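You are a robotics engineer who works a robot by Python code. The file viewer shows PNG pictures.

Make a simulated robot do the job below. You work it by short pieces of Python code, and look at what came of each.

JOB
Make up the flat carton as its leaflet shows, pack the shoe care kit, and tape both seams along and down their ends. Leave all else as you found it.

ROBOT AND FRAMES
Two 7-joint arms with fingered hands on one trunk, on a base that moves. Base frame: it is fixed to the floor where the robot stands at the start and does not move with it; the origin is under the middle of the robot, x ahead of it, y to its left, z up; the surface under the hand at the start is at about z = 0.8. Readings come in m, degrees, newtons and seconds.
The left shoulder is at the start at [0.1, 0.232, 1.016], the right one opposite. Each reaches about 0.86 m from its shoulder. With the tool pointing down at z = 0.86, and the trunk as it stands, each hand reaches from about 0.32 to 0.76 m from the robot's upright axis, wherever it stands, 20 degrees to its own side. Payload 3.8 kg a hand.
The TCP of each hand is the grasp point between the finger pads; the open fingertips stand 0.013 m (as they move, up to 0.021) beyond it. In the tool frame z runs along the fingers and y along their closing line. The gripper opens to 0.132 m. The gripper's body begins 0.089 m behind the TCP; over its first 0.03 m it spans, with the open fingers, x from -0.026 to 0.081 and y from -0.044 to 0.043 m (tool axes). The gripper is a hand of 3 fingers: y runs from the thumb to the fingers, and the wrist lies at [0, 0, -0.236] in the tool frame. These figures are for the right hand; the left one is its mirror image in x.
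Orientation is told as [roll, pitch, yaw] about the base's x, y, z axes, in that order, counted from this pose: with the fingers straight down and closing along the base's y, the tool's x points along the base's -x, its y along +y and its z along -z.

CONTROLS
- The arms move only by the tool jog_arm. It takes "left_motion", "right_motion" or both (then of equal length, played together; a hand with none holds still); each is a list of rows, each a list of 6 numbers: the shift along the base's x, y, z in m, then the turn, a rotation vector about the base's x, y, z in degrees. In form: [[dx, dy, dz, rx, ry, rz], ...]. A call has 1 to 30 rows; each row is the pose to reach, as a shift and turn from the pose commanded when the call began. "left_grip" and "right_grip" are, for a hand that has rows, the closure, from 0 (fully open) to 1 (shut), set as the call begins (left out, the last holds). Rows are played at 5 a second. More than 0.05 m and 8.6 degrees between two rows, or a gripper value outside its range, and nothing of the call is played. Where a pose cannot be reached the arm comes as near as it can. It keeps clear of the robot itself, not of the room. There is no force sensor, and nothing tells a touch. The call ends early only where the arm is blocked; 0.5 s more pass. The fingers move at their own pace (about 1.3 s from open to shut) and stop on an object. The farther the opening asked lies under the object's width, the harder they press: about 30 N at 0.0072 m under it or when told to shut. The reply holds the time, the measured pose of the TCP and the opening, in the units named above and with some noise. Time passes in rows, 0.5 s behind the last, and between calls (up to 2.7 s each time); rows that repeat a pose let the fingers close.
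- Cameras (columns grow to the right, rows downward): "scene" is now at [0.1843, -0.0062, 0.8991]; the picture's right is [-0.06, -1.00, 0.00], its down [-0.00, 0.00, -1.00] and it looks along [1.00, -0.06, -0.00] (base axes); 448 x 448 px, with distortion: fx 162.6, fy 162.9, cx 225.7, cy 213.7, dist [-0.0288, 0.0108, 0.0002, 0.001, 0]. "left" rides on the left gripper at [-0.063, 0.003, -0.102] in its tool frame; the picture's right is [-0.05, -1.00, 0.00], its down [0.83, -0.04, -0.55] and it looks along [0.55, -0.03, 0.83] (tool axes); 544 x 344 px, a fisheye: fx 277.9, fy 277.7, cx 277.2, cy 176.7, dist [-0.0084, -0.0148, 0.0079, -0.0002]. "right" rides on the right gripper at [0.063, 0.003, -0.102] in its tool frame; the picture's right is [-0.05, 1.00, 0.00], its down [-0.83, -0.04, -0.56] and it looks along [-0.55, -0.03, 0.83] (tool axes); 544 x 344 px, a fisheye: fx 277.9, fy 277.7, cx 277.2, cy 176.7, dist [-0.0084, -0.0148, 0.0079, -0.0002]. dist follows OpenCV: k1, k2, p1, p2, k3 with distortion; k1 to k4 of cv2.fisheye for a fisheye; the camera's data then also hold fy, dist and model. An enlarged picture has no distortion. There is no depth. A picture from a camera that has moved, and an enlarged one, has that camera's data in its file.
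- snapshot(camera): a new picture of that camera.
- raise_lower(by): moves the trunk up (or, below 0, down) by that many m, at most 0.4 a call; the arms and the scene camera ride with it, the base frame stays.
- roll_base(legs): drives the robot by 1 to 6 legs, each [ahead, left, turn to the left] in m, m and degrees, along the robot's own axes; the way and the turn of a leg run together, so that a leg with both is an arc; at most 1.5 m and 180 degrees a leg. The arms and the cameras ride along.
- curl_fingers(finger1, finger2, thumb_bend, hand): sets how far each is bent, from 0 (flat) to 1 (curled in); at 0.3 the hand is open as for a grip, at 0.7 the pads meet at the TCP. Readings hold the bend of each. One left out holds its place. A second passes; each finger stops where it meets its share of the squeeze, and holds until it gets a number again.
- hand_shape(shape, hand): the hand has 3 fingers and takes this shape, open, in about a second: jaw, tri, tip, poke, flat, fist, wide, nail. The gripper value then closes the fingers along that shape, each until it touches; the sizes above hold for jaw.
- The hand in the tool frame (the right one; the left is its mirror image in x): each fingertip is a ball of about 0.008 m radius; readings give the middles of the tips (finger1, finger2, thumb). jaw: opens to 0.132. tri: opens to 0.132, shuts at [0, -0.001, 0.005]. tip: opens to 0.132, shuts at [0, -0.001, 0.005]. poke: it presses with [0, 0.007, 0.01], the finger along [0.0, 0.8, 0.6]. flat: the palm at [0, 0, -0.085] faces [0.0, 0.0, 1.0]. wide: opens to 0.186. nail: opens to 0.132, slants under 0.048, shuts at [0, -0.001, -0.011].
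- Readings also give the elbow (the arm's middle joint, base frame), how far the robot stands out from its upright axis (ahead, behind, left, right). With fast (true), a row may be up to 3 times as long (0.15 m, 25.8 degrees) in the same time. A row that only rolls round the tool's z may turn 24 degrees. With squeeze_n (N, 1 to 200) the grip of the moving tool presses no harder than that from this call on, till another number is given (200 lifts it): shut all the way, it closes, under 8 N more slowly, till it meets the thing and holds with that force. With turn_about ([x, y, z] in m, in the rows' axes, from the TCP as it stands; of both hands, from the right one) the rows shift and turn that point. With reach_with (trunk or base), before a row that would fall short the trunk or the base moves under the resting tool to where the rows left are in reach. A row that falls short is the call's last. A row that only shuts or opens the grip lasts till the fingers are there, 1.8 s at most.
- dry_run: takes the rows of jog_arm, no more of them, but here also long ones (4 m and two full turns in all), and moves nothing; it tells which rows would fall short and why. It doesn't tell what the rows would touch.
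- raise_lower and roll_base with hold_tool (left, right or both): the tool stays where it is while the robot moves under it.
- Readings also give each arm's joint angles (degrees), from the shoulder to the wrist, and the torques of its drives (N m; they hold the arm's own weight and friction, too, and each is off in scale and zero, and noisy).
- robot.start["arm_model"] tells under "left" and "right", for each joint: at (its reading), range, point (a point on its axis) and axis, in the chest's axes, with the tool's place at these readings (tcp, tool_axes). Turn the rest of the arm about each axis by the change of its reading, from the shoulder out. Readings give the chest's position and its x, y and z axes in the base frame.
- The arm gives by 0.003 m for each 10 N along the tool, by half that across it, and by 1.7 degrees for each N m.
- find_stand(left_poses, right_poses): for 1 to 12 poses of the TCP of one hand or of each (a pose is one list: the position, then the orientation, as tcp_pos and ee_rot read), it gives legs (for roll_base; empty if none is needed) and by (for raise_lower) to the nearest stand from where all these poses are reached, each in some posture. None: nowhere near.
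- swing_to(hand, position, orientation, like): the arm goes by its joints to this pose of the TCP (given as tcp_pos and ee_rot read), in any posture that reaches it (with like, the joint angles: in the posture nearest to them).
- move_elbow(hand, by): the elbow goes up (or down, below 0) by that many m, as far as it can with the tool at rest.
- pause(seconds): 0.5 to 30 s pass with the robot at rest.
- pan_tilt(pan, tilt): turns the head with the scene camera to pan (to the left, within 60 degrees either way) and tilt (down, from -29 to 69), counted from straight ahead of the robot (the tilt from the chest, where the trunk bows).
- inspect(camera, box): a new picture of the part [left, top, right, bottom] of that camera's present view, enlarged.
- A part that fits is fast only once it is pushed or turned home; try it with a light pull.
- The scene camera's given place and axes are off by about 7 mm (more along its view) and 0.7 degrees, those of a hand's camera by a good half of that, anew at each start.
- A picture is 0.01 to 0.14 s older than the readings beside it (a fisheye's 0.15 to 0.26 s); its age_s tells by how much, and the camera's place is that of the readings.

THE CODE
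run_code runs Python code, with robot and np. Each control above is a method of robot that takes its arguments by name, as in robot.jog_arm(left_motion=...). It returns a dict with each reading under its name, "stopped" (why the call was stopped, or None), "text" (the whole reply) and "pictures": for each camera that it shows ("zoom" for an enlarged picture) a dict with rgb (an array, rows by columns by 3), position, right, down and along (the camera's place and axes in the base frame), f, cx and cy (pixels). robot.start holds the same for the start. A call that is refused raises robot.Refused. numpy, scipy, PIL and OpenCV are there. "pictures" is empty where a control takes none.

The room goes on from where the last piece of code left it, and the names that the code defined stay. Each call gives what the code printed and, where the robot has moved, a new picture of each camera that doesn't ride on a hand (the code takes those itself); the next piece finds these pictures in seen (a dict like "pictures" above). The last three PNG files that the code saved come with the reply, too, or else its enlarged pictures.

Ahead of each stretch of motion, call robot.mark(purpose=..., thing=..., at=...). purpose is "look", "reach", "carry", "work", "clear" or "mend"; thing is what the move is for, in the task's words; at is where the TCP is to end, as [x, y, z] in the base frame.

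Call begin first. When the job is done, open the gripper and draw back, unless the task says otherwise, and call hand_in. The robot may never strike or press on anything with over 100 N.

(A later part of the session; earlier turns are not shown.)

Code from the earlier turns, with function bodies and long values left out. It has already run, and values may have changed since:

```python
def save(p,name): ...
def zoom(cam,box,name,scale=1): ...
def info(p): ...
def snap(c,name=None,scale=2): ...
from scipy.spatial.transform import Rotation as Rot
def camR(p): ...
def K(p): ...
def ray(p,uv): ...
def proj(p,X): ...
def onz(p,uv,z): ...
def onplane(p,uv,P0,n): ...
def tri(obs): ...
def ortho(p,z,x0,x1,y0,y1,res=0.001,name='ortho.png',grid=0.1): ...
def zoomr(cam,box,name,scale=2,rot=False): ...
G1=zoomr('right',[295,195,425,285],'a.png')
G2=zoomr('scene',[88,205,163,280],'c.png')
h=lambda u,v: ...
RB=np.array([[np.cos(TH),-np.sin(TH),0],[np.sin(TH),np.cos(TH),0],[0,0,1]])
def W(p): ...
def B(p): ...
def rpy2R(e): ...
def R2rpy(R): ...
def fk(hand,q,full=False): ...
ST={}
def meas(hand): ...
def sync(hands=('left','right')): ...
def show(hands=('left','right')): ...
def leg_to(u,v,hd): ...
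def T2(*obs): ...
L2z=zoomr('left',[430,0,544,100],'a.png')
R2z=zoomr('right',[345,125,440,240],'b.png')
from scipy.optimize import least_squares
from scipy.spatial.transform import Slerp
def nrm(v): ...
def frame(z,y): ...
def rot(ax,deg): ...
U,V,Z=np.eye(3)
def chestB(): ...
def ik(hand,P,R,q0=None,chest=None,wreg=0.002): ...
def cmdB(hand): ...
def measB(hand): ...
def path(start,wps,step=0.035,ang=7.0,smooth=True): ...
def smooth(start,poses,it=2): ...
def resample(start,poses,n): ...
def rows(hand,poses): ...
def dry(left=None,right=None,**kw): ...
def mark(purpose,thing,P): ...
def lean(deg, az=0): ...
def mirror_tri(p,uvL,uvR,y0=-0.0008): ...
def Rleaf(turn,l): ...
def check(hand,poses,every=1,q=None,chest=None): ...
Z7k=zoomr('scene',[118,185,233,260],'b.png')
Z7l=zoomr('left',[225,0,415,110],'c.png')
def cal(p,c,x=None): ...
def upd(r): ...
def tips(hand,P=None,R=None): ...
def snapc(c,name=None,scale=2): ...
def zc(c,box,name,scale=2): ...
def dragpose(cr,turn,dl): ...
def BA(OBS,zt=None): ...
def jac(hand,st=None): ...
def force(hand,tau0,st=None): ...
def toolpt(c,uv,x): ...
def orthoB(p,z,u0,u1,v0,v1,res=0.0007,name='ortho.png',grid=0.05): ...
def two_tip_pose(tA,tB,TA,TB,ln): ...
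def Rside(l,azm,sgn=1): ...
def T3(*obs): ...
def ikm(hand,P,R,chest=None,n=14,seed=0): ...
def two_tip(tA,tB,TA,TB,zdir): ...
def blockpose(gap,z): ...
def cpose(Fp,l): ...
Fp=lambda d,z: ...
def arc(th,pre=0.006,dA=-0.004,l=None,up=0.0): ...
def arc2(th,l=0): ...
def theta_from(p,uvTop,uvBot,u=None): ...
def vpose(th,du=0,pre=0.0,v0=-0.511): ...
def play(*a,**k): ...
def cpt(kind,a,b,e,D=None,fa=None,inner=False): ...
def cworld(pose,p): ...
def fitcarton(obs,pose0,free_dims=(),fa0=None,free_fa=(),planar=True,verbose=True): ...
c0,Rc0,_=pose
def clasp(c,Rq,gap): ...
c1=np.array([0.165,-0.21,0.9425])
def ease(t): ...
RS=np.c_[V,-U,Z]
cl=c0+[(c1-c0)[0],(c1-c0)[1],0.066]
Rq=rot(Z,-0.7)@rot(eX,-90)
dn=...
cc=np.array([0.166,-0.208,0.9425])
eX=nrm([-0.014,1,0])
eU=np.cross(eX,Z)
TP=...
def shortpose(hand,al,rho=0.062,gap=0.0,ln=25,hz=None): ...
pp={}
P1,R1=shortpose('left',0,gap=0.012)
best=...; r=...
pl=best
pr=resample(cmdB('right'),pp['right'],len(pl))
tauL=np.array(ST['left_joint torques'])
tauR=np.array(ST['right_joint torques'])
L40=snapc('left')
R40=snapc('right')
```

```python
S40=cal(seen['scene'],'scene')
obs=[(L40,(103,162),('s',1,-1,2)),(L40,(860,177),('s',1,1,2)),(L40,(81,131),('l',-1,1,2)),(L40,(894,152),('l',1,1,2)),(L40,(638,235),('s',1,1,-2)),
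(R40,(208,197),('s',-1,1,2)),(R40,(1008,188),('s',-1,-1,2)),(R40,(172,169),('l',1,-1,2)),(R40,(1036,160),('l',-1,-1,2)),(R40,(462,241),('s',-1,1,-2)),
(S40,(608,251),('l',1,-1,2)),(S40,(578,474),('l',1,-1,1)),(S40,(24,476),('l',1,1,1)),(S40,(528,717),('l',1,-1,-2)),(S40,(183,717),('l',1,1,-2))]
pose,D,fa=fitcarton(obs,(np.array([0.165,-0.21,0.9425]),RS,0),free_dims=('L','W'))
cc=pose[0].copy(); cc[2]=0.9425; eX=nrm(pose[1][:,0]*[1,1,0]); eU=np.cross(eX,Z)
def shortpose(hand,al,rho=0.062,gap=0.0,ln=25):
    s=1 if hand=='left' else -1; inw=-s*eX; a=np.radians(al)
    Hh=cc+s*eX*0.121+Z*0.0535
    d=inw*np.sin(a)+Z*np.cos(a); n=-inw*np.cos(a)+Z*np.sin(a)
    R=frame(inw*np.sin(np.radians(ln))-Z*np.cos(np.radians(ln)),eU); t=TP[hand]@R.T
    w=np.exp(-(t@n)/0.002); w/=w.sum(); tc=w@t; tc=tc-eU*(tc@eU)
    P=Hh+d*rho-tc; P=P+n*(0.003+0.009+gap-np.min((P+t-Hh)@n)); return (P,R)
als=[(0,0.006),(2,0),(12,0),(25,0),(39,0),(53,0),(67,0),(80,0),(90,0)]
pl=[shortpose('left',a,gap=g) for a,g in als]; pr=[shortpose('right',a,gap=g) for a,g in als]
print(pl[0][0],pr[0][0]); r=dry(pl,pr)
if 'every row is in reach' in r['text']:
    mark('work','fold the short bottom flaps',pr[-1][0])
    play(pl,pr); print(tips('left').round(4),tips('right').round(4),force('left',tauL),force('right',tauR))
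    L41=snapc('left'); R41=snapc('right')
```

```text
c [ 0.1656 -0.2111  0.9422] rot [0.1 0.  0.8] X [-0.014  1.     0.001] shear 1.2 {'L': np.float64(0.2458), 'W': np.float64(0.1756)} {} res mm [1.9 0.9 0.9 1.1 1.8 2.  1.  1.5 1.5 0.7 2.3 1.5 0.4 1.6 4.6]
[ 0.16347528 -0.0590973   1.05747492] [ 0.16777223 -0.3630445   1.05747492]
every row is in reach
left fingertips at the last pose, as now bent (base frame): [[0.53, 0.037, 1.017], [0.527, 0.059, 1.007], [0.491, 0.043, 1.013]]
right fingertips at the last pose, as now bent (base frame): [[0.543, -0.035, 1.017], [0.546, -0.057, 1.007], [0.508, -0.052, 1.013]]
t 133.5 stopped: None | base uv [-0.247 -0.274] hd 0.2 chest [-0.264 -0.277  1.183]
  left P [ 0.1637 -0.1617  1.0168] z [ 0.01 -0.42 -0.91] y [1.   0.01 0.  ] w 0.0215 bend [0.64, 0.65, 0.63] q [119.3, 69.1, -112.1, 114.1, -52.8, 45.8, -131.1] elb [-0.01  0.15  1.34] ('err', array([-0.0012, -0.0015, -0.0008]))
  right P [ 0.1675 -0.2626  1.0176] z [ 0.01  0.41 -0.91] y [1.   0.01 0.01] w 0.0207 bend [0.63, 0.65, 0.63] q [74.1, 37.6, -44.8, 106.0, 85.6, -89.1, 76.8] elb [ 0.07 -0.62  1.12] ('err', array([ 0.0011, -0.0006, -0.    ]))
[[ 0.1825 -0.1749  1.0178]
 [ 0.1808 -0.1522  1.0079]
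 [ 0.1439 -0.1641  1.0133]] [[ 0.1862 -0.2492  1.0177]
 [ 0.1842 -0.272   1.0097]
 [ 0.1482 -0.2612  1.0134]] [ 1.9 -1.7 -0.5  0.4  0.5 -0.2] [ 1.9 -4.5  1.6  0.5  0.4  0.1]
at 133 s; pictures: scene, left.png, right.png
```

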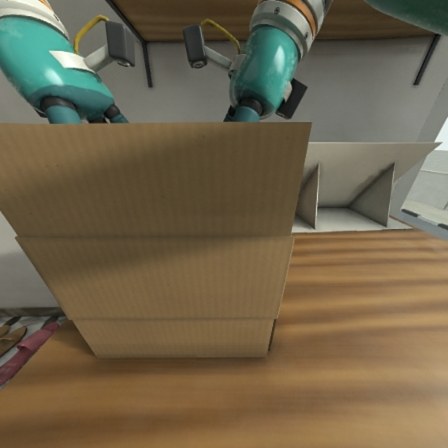

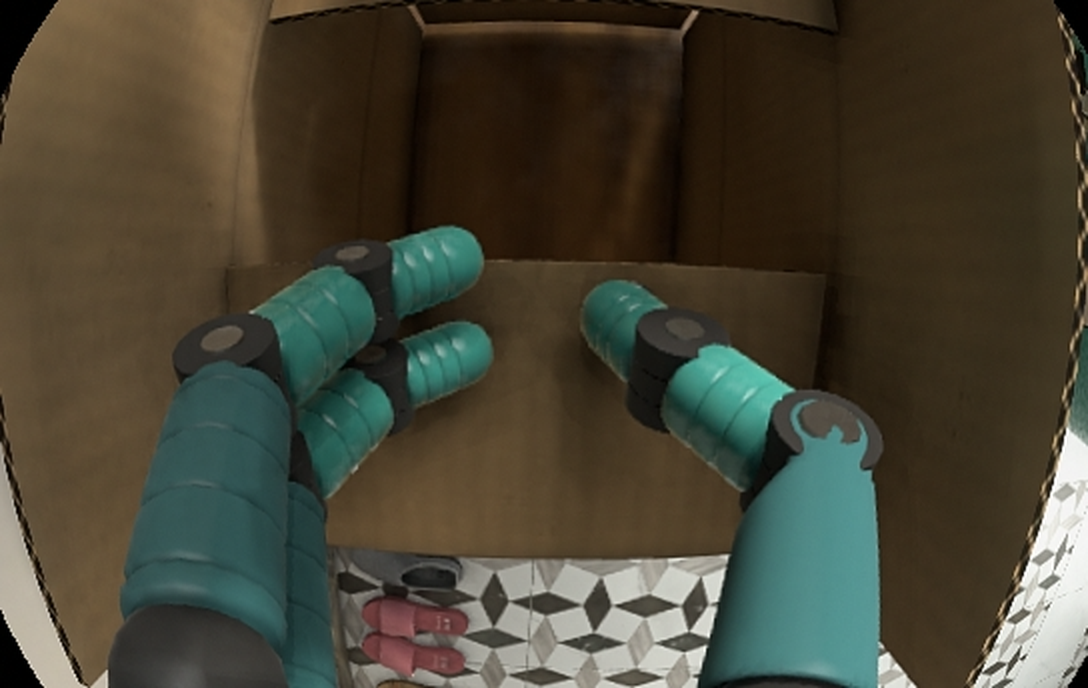

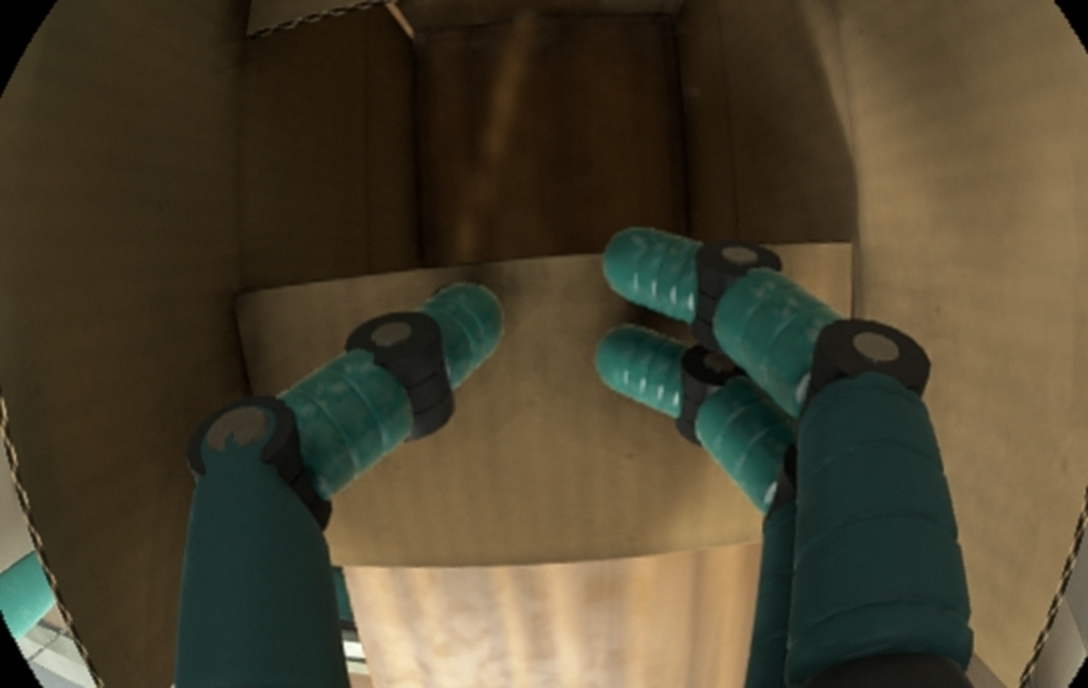

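```python
tauL=np.array(ST['left_joint torques']); tauR=np.array(ST['right_joint torques'])
mark('work','fold the short bottom flaps',shortpose('right',130)[0])
for tgt in ((95,100),(105,110),(115,120),(125,130)):
    play([shortpose('left',a) for a in tgt],[shortpose('right',a) for a in tgt],quiet=True)
    fl_,fr_=force('left',tauL),force('right',tauR); el=(measB('left')[0]-cmdB('left')[0]).round(4); er=(measB('right')[0]-cmdB('right')[0]).round(4)
    print(tgt[-1],fl_[:3],fr_[:3],el,er)
    if max(fl_[2],fr_[2])>8 or max(el[2],er[2])>0.004: break
L42=snapc('left'); R42=snapc('right')
```

```text
100 [-0.3 -1.2 -0.6] [ 0.1  1.2 -0.1] [-0.0036 -0.0024  0.0009] [-0.0001  0.0006  0.0008]
110 [-0.2 -2.3 -1.4] [ 0.1  2.3 -0.3] [-0.0011 -0.0016 -0.0004] [0.     0.0013 0.0021]
120 [ 1.7 -5.  -3.6] [ 1.2  3.5 -1.4] [-0.0014 -0.0028 -0.0016] [-0.0001  0.0015  0.0005]
130 [ 1.7 -6.  -2.5] [ 1.3  5.7 -1.4] [-0.0004 -0.0015 -0.0007] [ 0.001   0.0021 -0.0005]
at 137 s; pictures: scene, left.png, right.png
```

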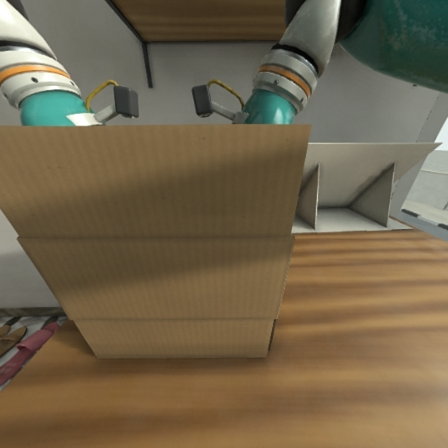

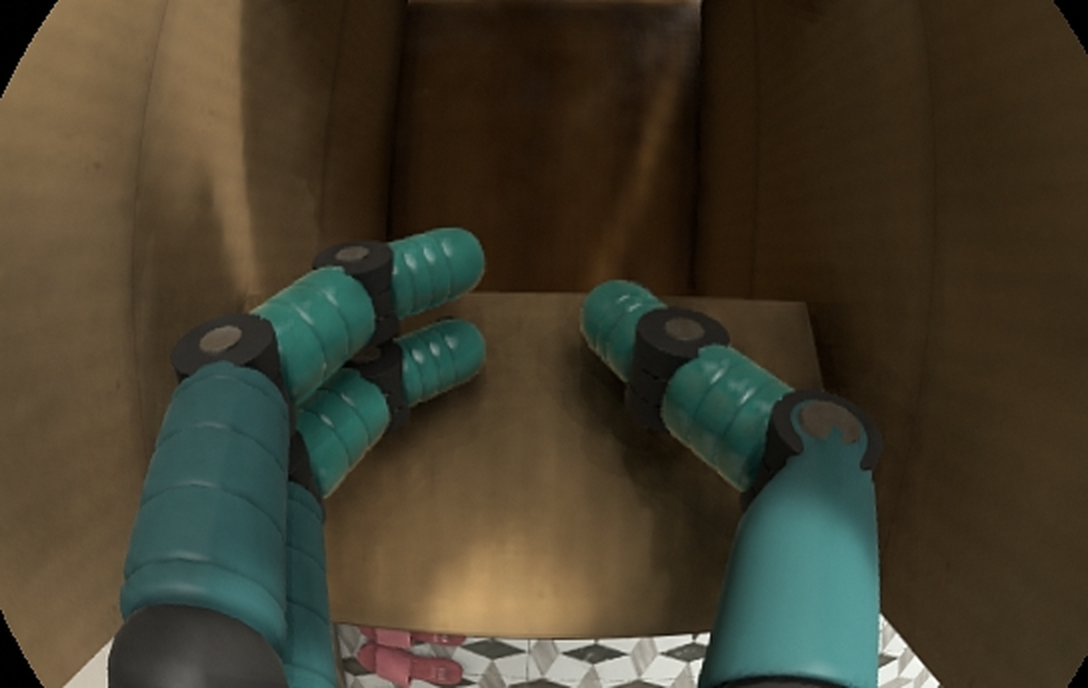

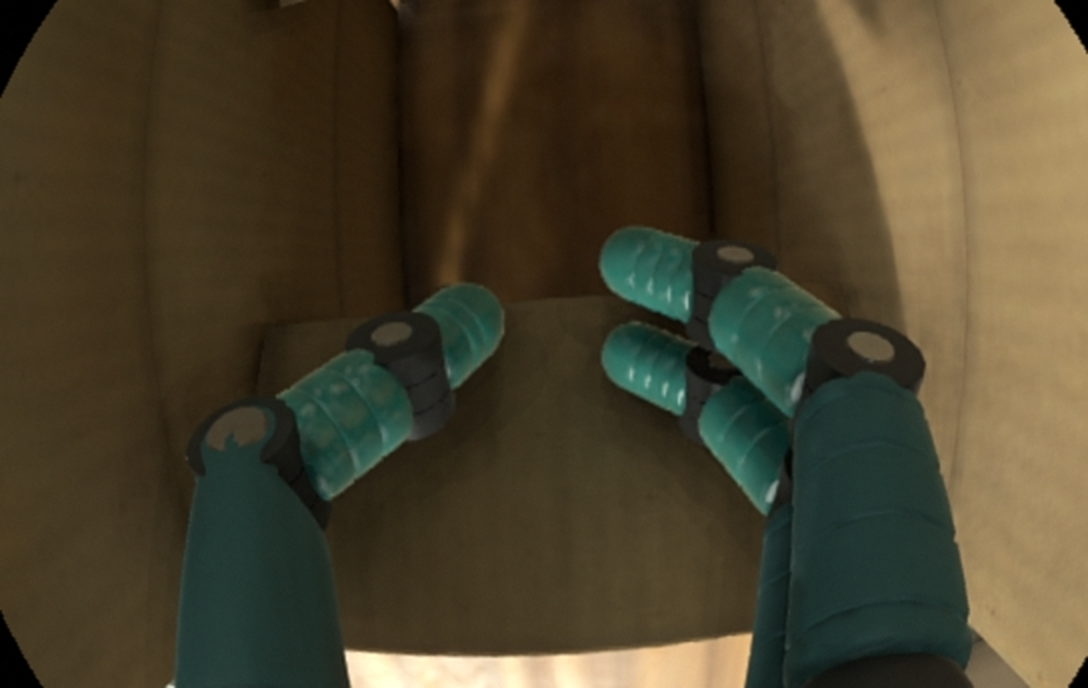

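```python
upd(robot.pause(seconds=4))
als=[(122,0),(110,0),(96,0),(82,0.002),(70,0.006),(62,0.012)]
pl=[shortpose('left',a,gap=g) for a,g in als]; pr=[shortpose('right',a,gap=g) for a,g in als]
mark('clear','short bottom flaps',pr[-1][0])
play(pl,pr)
L43=snapc('left'); R43=snapc('right')
```

```text
t 143.1 stopped: None | base uv [-0.247 -0.274] hd 0.2 chest [-0.267 -0.276  1.185]
  left P [ 0.1623 -0.13    1.0489] z [ 0.01 -0.42 -0.91] y [1.   0.01 0.  ] w 0.0218 bend [0.64, 0.63, 0.63] q [120.0, 74.7, -110.3, 113.1, -50.0, 52.4, -135.6] elb [-0.04  0.18  1.35] ('err', array([-0.0021, -0.0013, -0.0012]))
  right P [ 0.1681 -0.2922  1.0504] z [ 0.    0.42 -0.91] y [1.   0.01 0.01] w 0.0209 bend [0.63, 0.64, 0.63] q [74.5, 41.7, -40.8, 106.8, 90.8, -92.3, 75.4] elb [ 0.07 -0.64  1.14] ('err', array([0.0013, 0.0013, 0.0003]))
at 143 s; pictures: scene, left.png, right.png
```

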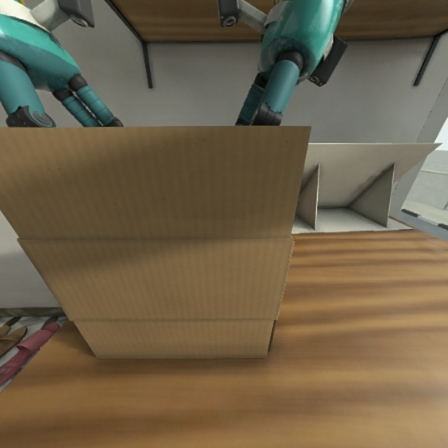

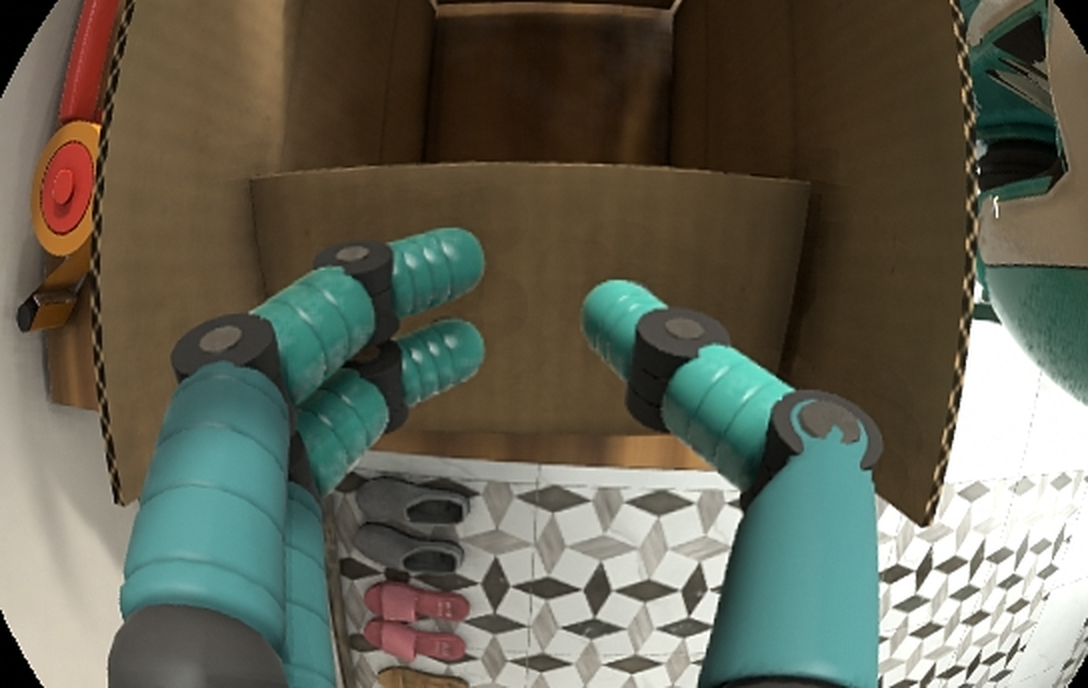

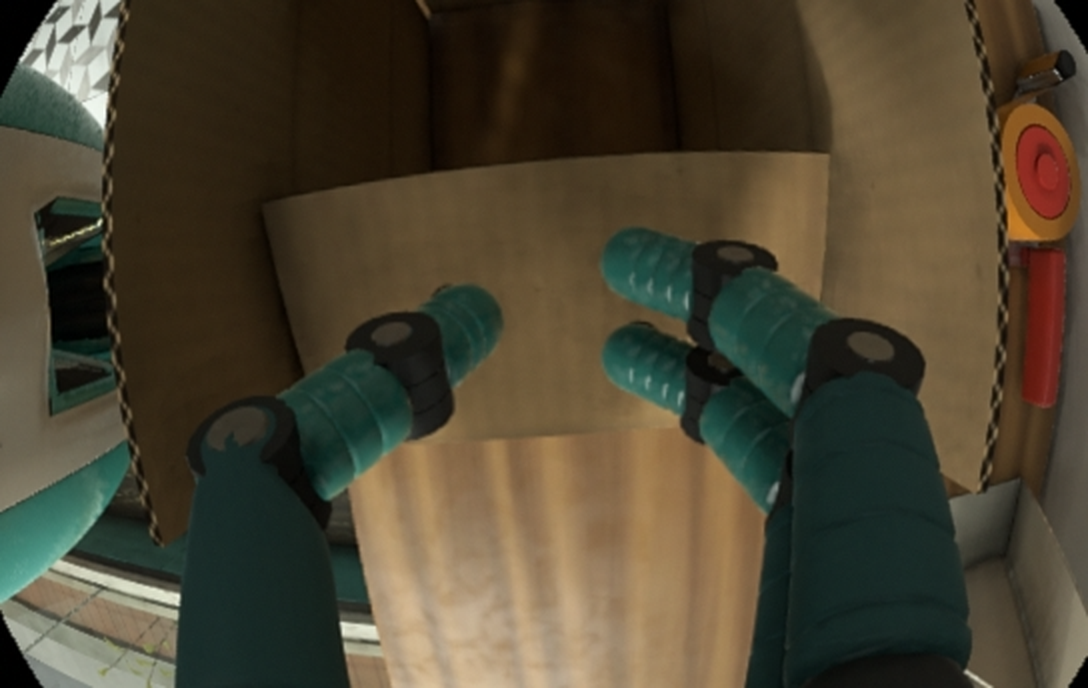

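```python
S43=cal(seen['scene'],'scene')
obs=[(L43,(250,178),('s',1,-1,2)),(L43,(810,183),('s',1,1,2)),(L43,(120,506),('l',-1,1,2)),(L43,(930,527),('l',1,1,2)),
(R43,(262,204),('s',-1,1,2)),(R43,(829,153),('s',-1,-1,2)),(R43,(158,547),('l',1,-1,2)),(R43,(983,492),('l',-1,-1,2)),
(S43,(622,252),('l',1,-1,2)),(S43,(588,476),('l',1,-1,1)),(S43,(36,479),('l',1,1,1)),(S43,(535,716),('l',1,-1,-2)),(S43,(190,717),('l',1,1,-2))]
fa0={('s',1,1):85,('s',-1,1):85,('l',1,1):0,('l',-1,1):0}
pose,D,fa=fitcarton(obs,(cc,RS,0),fa0=fa0,free_fa=list(fa0))
```

```text
c [ 0.166  -0.2106  0.9413] rot [0.1 0.1 0.7] X [-0.013  1.     0.002] shear -1.5 {} {('s', 1, 1): 72, ('s', -1, 1): 73, ('l', 1, 1): 1, ('l', -1, 1): -2} res mm [2.  5.4 0.4 1.5 2.4 1.3 1.  0.2 1.7 1.3 0.8 1.1 3.3]
at 143 s; pictures: none, as the robot has not moved
```

```python
cG1,cG2,cR2z,cZ7k,cZ7l,cL2z=cal(G1,'right'),cal(G2,'scene'),cal(R2z,'right'),cal(Z7k,'scene'),cal(Z7l,'left'),cal(L2z,'left')
Z44=zc('right',[490,20,544,210],'a.png'); Z44l=zc('left',[0,0,70,175],'b.png')
# silhouette points of the handle
sil=[(cG1,(130,544)),(cG1,(380,511)),(cG1,(140,636)),(cG1,(400,602)),(cG1,(88,590)),(cR2z,(220,835)),(cR2z,(520,820)),(cR2z,(240,947)),(cR2z,(570,933)),(cR2z,(163,890)),(cR2z,(630,895)),
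(cZ7k,(620,281)),(cZ7k,(810,281)),(cZ7k,(650,349)),(cZ7k,(810,348)),(cZ7k,(844,315)),(cZ7k,(587,310)),(cL2z,(140,88)),(cL2z,(350,105)),(cL2z,(120,231)),(cL2z,(290,243)),(cL2z,(370,160)),(cZ7l,(550,45)),(cZ7l,(770,75))]
def sdbox(p,hs,r):
    q=np.abs(p)-(np.array(hs)-r); return np.linalg.norm(np.maximum(q,0),axis=-1)+np.minimum(q.max(-1),0)-r
def fh(x):
    c=x[:3]; R=rot(Z,x[3]); r=[]
    for p,uv in sil:
        o=B(p['position']); d=ray(p,h(*uv))[0]@RB; t0=(c-o)@d; ts=t0+np.linspace(-0.09,0.09,721)
        r.append(sdbox((o+ts[:,None]*d-c)@R,x[4:7],0.005).min()/0.001)
    return np.array(r)
s=least_squares(fh,[0.575,-0.32,0.832,0,0.013,0.06,0.017],x_scale=[.001,.001,.001,1,.001,.001,.001],diff_step=1e-3); print(s.x.round(4),fh(s.x).round(1)); HB=s.x
print('roll rim',B(onz(cG1,[h(461,560),h(764,505),h(610,432),h(600,635),h(520,620),h(700,445)],0.853)).round(4))
print('roller rim',B(onz(cG1,[h(858,610),h(931,605),h(892,636)],0.8565)).round(4))
print('plate',B(onz(cG1,[h(369,430),h(372,510),h(443,530),h(760,455),h(766,518),h(818,468)],0.803)).round(4))
```

```text
[ 0.5699 -0.3253  0.8282  0.4175  0.0106  0.0657  0.0166] [-0.9 -0.4  0.4 -0.5 -0.2 -0.1  0.2 -0.7 -0.4 -0.8 -0.3  0.3 -0.1 -0.6
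 -0.8  0.5  0.3  0.8  0.3 -0.4 -0.2  0.5  1.6  1.6]
roll rim [[ 0.5467 -0.2535  0.853 ]
 [ 0.5367 -0.147   0.853 ]
 [ 0.49   -0.2016  0.853 ]
 [ 0.598  -0.2029  0.853 ]
 [ 0.584  -0.2324  0.853 ]
 [ 0.502  -0.1707  0.853 ]]
roller rim [[ 0.5959 -0.1108  0.8565]
 [ 0.5977 -0.0847  0.8565]
 [ 0.6131 -0.097   0.8565]]
plate [[ 0.5268 -0.2756  0.803 ]
 [ 0.5713 -0.2765  0.803 ]
 [ 0.5879 -0.2492  0.803 ]
 [ 0.5671 -0.1282  0.803 ]
 [ 0.6035 -0.1236  0.803 ]
 [ 0.5784 -0.1057  0.803 ]]
at 143 s; pictures: a.png, b.png
```

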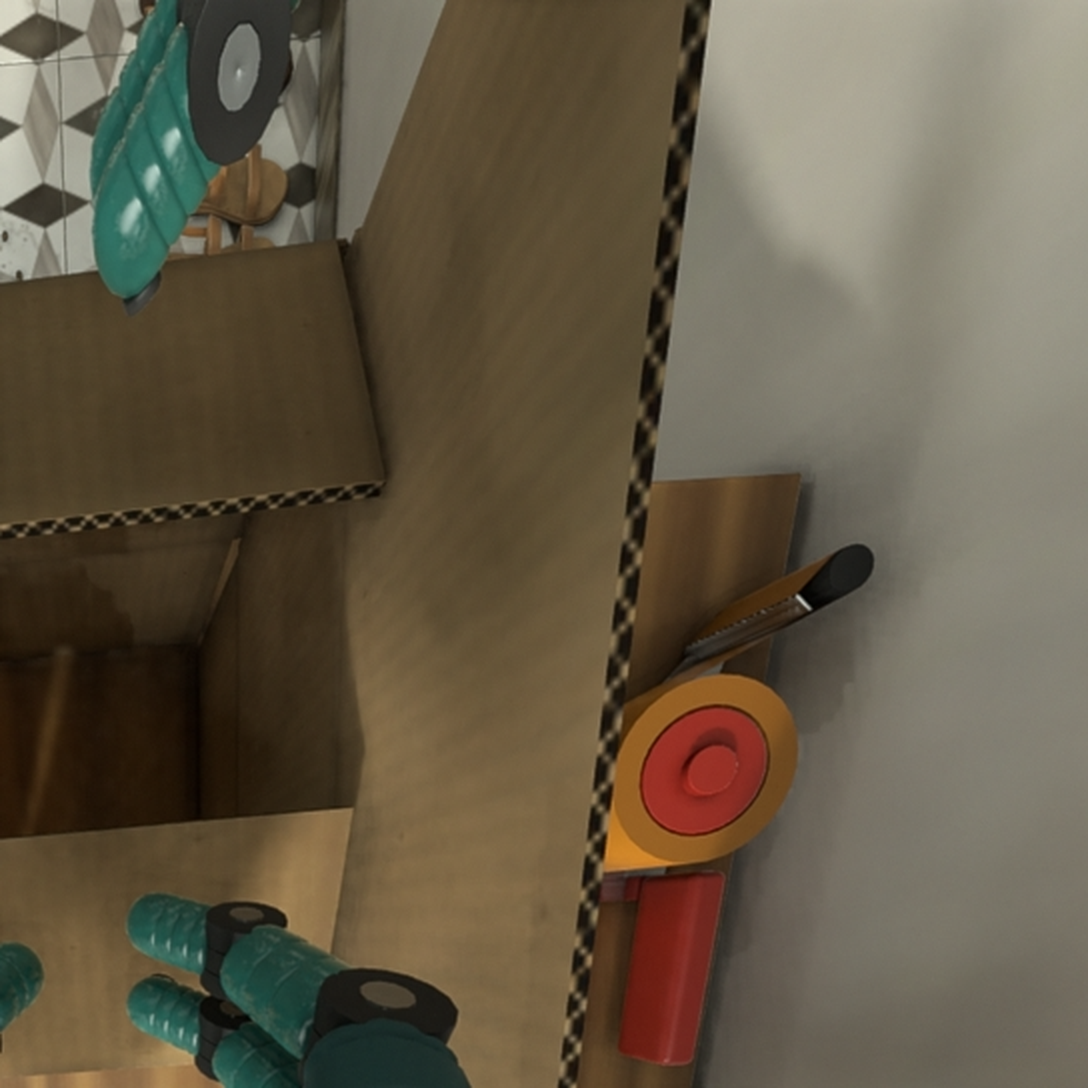

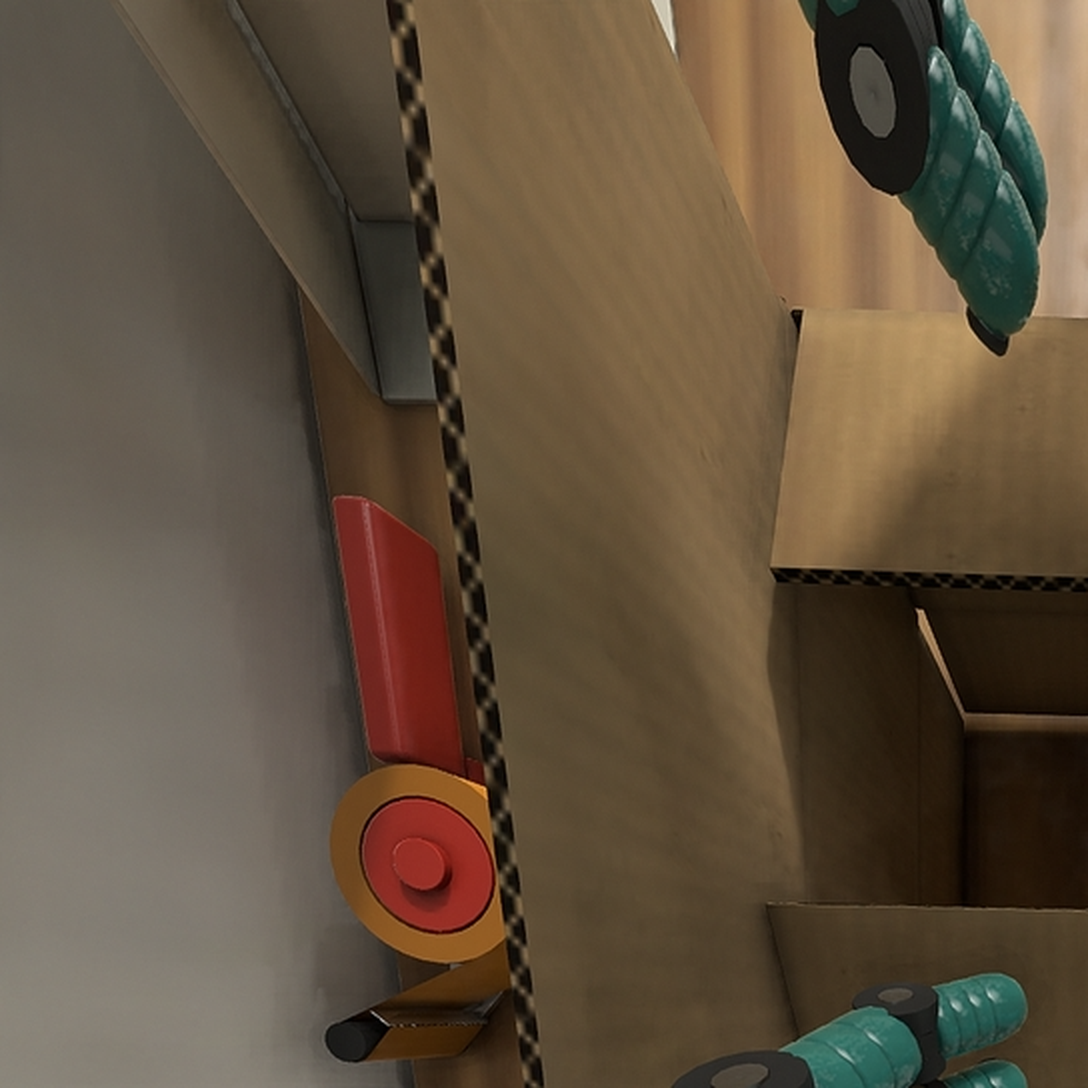

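```python
cc=np.array([0.166,-0.2106,0.9425])
tT3=np.array([0,-0.0545,0.004]); tF3=np.array([-0.012,0.0535,0.005])
def pushpose(gap,z=0.908,dv=0):
    c=cc+eX*(0.124+0.009+gap+dv); c[2]=z
    return two_tip(tT3,tF3,c-0.054*eU,c+0.054*eU,lean(32,-90))
pl=smooth(cmdB('left'),path(cmdB('left'),[([0.164,-0.075,1.05],None,0.028),([0.163,-0.035,1.0],pushpose(0)[1],0.03),pushpose(0.012)+(0.03,)]),1)
pr=smooth(cmdB('right'),path(cmdB('right'),[([0.167,-0.36,1.085],None),([0.16,-0.55,1.12],None,0.04),([0.14,-0.66,1.12],frame(lean(30,45),rot(Z,-15)@U),0.04)]),1)
push=[pushpose(0.012,dv=-0.182*t) for t in(0.04,0.1,0.2,0.33,0.47,0.61,0.75,0.87,0.96,1)]
check('left',pl+push,5); check('right',pr,5)
n=max(len(pl),len(pr)); pl=resample(cmdB('left'),pl,n); pr=resample(cmdB('right'),pr,n)
r=dry(pl+push,pr+[pr[-1]]*len(push))
if 'every row is in reach' in r['text']:
    mark('reach','carton, to make room for the tape gun',pl[-1][0])
    play(pl[:4],pr[:4],quiet=True); play(pl[4:],pr[4:],lg=0.3)
    mark('carry','carton, to make room for the tape gun',push[-1][0])
    play(push); L45=snapc('left')
```

```text
0 [ 0.164 -0.102  1.05 ] {'q': array([ 119.,   79., -111.,  112.,  -49.,   55., -140.]), 'ep': 0.0, 'er': 0.0, 'elb': array([-0.05,  0.19,  1.34]), 'wr': array([ 0.16, -0.  ,  1.26])}
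5 [ 0.163 -0.041  0.977] {'q': array([ 106.,   86., -114.,  110.,  -44.,   48., -154.]), 'ep': 0.0, 'er': 0.0, 'elb': array([-0.07,  0.23,  1.3 ]), 'wr': array([0.16, 0.08, 1.18])}
10 [ 0.164 -0.076  0.909] {'q': array([ 100.,   77., -116.,  110.,  -47.,   36., -153.]), 'ep': 0.0, 'er': 0.0, 'elb': array([-0.03,  0.21,  1.28]), 'wr': array([0.16, 0.05, 1.11])}
15 [ 0.166 -0.195  0.909] {'q': array([ 108.,   59., -120.,  111.,  -50.,   24., -134.]), 'ep': 0.0, 'er': 0.0, 'elb': array([0.04, 0.13, 1.3 ]), 'wr': array([ 0.16, -0.07,  1.11])}
18 [ 0.166 -0.24   0.909] {'q': array([ 111.,   51., -121.,  110.,  -50.,   20., -128.]), 'ep': 0.0, 'er': 0.0, 'elb': array([0.06, 0.09, 1.3 ]), 'wr': array([ 0.16, -0.11,  1.11])}
0 [ 0.167 -0.316  1.062] {'q': array([ 73.,  45., -38., 108.,  94., -93.,  74.]), 'ep': 0.0, 'er': 0.0, 'elb': array([ 0.06, -0.66,  1.14]), 'wr': array([ 0.17, -0.42,  1.28])}
5 [ 0.163 -0.474  1.106] {'q': array([  64.,   65.,  -23.,  107.,  107., -101.,   58.]), 'ep': 0.0, 'er': 0.0, 'elb': array([-0.01, -0.76,  1.16]), 'wr': array([ 0.16, -0.57,  1.32])}
10 [ 0.145 -0.633  1.12 ] {'q': array([ 29.,  84.,  10., 110., 107., -95.,  49.]), 'ep': 0.0, 'er': 0.0, 'elb': array([-0.15, -0.83,  1.17]), 'wr': array([ 0.08, -0.72,  1.33])}
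11 [ 0.14 -0.66  1.12] {'q': array([ 20.,  81.,  22., 112., 103., -96.,  50.]), 'ep': 0.0, 'er': 0.0, 'elb': array([-0.17, -0.83,  1.15]), 'wr': array([ 0.06, -0.74,  1.32])}
every row is in reach
left fingertips at the last pose, as now bent (base frame): [[0.543, -0.039, 0.909], [0.538, -0.02, 0.896], [0.503, -0.038, 0.905]]
right fingertips at the last pose, as now bent (base frame): [[0.573, -0.44, 1.124], [0.569, -0.462, 1.114], [0.535, -0.442, 1.111]]
t 146.4 stopped: None | base uv [-0.247 -0.275] hd 0.2 chest [-0.267 -0.277  1.182]
  left P [ 0.1633 -0.0575  0.9074] z [ 0.02 -0.53 -0.85] y [ 0.99  0.11 -0.05] w 0.0897 bend [0.42, 0.42, 0.43] q [99.3, 79.2, -115.2, 109.0, -46.2, 37.9, -155.8] elb [-0.04  0.21  1.27] ('err', array([-0.0004,  0.0006, -0.0012]))
  right P [ 0.1392 -0.6578  1.1167] z [ 0.36  0.35 -0.86] y [ 0.9  -0.36  0.23] w 0.0209 bend [0.63, 0.64, 0.63] q [11.6, 88.9, 23.4, 112.0, 108.1, -86.8, 47.9] elb [-0.19 -0.84  1.19] ('err', array([-0.0008,  0.0022, -0.0033]))
t 149.4 stopped: None | base uv [-0.247 -0.274] hd 0.2 chest [-0.267 -0.275  1.185]
  left P [ 0.1638 -0.2402  0.9081] z [ 0.02 -0.53 -0.85] y [ 0.99  0.11 -0.05] w 0.0898 bend [0.42, 0.42, 0.43] q [109.9, 51.5, -119.8, 109.9, -53.0, 21.1, -125.9] elb [0.06 0.09 1.3 ] ('err', array([-0.0024, -0.0001, -0.0005]))
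at 149 s; pictures: scene, left.png
```

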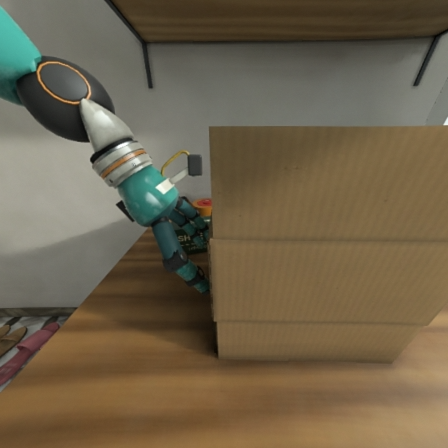

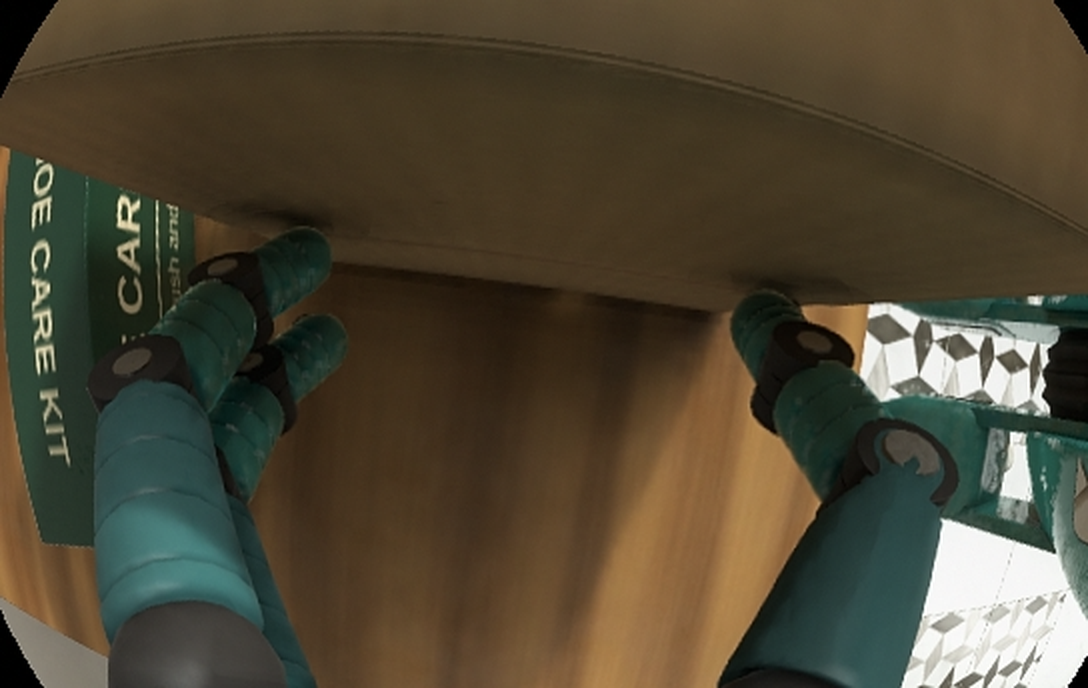

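```python
import inspect as _insp, time
show()
ps=snapc('scene','s1.png')
pl=snapc('left','l1.png')
pr=snapc('right','r1.png')
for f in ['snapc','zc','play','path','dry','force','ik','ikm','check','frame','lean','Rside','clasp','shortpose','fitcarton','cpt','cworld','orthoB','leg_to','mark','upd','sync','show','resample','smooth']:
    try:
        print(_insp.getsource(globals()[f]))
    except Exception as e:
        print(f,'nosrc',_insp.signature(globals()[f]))
```

```text
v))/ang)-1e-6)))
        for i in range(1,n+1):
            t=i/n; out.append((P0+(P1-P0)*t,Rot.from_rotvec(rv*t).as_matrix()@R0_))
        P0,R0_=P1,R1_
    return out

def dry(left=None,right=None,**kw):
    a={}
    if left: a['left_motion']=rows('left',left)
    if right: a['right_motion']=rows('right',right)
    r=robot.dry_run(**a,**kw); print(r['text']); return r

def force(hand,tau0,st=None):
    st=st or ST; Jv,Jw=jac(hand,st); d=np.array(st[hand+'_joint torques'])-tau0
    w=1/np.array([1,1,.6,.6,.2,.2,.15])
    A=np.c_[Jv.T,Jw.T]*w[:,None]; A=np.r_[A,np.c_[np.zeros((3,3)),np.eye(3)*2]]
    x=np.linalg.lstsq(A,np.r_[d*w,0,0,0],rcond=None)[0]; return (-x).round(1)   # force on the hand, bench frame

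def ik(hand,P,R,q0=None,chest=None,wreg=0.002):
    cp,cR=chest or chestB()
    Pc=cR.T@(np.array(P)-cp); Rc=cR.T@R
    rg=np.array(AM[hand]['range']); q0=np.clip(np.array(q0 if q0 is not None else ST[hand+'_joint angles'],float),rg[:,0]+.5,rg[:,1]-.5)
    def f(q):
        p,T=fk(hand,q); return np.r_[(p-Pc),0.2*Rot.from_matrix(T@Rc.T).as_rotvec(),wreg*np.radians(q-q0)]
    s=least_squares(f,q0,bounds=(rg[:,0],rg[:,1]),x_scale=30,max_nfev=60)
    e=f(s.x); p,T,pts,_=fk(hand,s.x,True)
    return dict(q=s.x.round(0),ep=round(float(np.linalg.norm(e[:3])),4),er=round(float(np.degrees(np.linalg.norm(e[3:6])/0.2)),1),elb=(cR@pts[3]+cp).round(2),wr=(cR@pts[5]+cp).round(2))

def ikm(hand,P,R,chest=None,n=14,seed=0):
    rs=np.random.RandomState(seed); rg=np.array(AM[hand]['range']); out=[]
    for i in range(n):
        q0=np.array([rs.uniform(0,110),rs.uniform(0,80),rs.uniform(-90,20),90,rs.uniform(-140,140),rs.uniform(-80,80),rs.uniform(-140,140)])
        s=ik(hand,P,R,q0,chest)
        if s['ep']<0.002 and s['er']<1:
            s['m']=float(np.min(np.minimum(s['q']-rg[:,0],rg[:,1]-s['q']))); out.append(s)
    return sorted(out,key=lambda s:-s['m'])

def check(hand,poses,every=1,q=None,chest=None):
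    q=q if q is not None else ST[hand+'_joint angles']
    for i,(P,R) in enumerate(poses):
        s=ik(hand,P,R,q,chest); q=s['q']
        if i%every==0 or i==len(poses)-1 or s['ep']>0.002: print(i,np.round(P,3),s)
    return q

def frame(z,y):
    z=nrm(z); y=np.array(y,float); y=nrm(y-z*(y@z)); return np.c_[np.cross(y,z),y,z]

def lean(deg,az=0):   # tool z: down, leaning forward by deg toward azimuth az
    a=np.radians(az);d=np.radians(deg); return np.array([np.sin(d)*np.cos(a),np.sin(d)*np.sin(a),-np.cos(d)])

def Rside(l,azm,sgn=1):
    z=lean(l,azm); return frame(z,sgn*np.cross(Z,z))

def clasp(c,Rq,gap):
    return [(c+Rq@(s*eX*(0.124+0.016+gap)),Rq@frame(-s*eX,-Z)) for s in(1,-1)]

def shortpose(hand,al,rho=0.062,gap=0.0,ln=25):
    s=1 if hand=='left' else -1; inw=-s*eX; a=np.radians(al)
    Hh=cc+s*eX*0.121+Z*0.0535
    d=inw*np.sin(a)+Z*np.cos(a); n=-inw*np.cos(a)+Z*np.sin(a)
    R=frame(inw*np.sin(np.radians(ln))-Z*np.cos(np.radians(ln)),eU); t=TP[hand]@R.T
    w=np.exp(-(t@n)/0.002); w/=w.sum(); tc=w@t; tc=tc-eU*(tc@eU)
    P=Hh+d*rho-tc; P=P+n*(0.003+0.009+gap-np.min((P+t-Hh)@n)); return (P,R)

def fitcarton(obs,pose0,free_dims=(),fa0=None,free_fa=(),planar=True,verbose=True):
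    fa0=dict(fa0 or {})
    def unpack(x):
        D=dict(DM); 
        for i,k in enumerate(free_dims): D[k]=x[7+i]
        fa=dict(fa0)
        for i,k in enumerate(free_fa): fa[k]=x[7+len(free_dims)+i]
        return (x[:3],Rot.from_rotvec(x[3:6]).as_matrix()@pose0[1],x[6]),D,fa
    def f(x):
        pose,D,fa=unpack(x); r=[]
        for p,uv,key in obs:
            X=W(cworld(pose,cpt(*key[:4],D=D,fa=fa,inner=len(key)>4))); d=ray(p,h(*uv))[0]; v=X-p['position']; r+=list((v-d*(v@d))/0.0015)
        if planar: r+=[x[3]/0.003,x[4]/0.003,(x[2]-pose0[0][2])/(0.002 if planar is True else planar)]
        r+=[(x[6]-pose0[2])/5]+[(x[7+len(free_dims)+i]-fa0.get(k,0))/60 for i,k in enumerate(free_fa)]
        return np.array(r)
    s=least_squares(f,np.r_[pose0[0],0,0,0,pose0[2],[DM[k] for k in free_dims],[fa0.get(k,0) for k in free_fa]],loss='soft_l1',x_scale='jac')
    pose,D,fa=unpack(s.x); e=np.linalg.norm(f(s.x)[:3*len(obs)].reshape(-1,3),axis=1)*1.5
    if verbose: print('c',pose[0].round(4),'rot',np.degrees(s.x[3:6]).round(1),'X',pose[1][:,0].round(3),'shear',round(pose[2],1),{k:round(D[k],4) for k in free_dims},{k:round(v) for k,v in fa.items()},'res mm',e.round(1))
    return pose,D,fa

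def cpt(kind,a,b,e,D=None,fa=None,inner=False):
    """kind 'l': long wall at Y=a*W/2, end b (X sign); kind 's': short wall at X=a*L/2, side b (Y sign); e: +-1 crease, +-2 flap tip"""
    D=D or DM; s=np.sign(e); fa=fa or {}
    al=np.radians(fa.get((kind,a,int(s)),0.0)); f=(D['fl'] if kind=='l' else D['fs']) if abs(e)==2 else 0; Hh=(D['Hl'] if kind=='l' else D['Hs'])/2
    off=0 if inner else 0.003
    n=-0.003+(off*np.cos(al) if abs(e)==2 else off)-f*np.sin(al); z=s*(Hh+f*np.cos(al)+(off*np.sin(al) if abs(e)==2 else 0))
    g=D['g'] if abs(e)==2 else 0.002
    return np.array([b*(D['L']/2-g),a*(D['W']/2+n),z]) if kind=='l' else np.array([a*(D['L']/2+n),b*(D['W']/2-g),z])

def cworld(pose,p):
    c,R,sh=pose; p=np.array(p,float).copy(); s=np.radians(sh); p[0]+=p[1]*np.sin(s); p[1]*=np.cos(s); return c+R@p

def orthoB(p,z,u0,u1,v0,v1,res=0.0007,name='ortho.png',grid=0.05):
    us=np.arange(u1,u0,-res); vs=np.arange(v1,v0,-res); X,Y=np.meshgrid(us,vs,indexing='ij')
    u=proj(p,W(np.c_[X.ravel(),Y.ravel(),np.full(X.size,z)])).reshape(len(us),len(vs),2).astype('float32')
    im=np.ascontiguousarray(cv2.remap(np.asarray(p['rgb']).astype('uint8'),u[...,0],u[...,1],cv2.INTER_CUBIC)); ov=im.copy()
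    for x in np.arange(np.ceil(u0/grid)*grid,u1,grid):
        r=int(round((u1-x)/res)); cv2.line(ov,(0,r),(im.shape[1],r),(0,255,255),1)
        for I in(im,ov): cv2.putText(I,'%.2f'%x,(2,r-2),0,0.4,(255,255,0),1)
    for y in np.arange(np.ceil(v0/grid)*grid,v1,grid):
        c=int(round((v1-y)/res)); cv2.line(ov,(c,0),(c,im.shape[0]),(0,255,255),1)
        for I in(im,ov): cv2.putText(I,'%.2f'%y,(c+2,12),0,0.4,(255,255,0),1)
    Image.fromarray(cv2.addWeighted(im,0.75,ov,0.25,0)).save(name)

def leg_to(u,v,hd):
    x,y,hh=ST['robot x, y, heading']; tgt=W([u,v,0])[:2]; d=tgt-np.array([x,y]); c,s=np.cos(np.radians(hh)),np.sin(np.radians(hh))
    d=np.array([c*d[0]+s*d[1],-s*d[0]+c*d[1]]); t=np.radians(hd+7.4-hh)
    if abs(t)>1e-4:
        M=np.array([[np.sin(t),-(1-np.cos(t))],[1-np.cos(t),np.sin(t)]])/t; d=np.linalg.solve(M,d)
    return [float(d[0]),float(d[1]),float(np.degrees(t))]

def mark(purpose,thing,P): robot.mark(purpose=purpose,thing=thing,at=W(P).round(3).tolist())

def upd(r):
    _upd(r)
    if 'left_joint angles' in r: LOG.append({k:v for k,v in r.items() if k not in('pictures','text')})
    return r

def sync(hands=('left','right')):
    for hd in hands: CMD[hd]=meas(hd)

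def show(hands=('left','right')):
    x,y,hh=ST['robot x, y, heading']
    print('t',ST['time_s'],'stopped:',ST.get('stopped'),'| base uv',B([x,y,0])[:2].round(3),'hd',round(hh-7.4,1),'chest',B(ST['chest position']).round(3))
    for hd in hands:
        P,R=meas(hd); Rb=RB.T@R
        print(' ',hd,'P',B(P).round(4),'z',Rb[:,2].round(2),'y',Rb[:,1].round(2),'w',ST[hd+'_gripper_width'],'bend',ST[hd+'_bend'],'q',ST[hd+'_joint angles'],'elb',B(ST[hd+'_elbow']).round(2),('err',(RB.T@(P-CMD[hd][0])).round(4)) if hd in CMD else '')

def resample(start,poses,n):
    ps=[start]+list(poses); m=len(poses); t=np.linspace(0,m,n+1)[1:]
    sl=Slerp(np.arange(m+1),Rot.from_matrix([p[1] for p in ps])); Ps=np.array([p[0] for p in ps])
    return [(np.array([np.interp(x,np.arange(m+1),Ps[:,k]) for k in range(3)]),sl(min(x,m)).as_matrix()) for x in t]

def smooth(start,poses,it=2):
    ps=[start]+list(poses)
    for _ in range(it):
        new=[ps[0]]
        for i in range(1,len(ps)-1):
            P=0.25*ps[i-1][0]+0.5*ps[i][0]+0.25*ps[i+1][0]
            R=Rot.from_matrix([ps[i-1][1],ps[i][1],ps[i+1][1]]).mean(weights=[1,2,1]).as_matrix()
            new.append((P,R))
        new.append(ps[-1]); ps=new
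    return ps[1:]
at 149 s; pictures: s1.png, l1.png, r1.png
```

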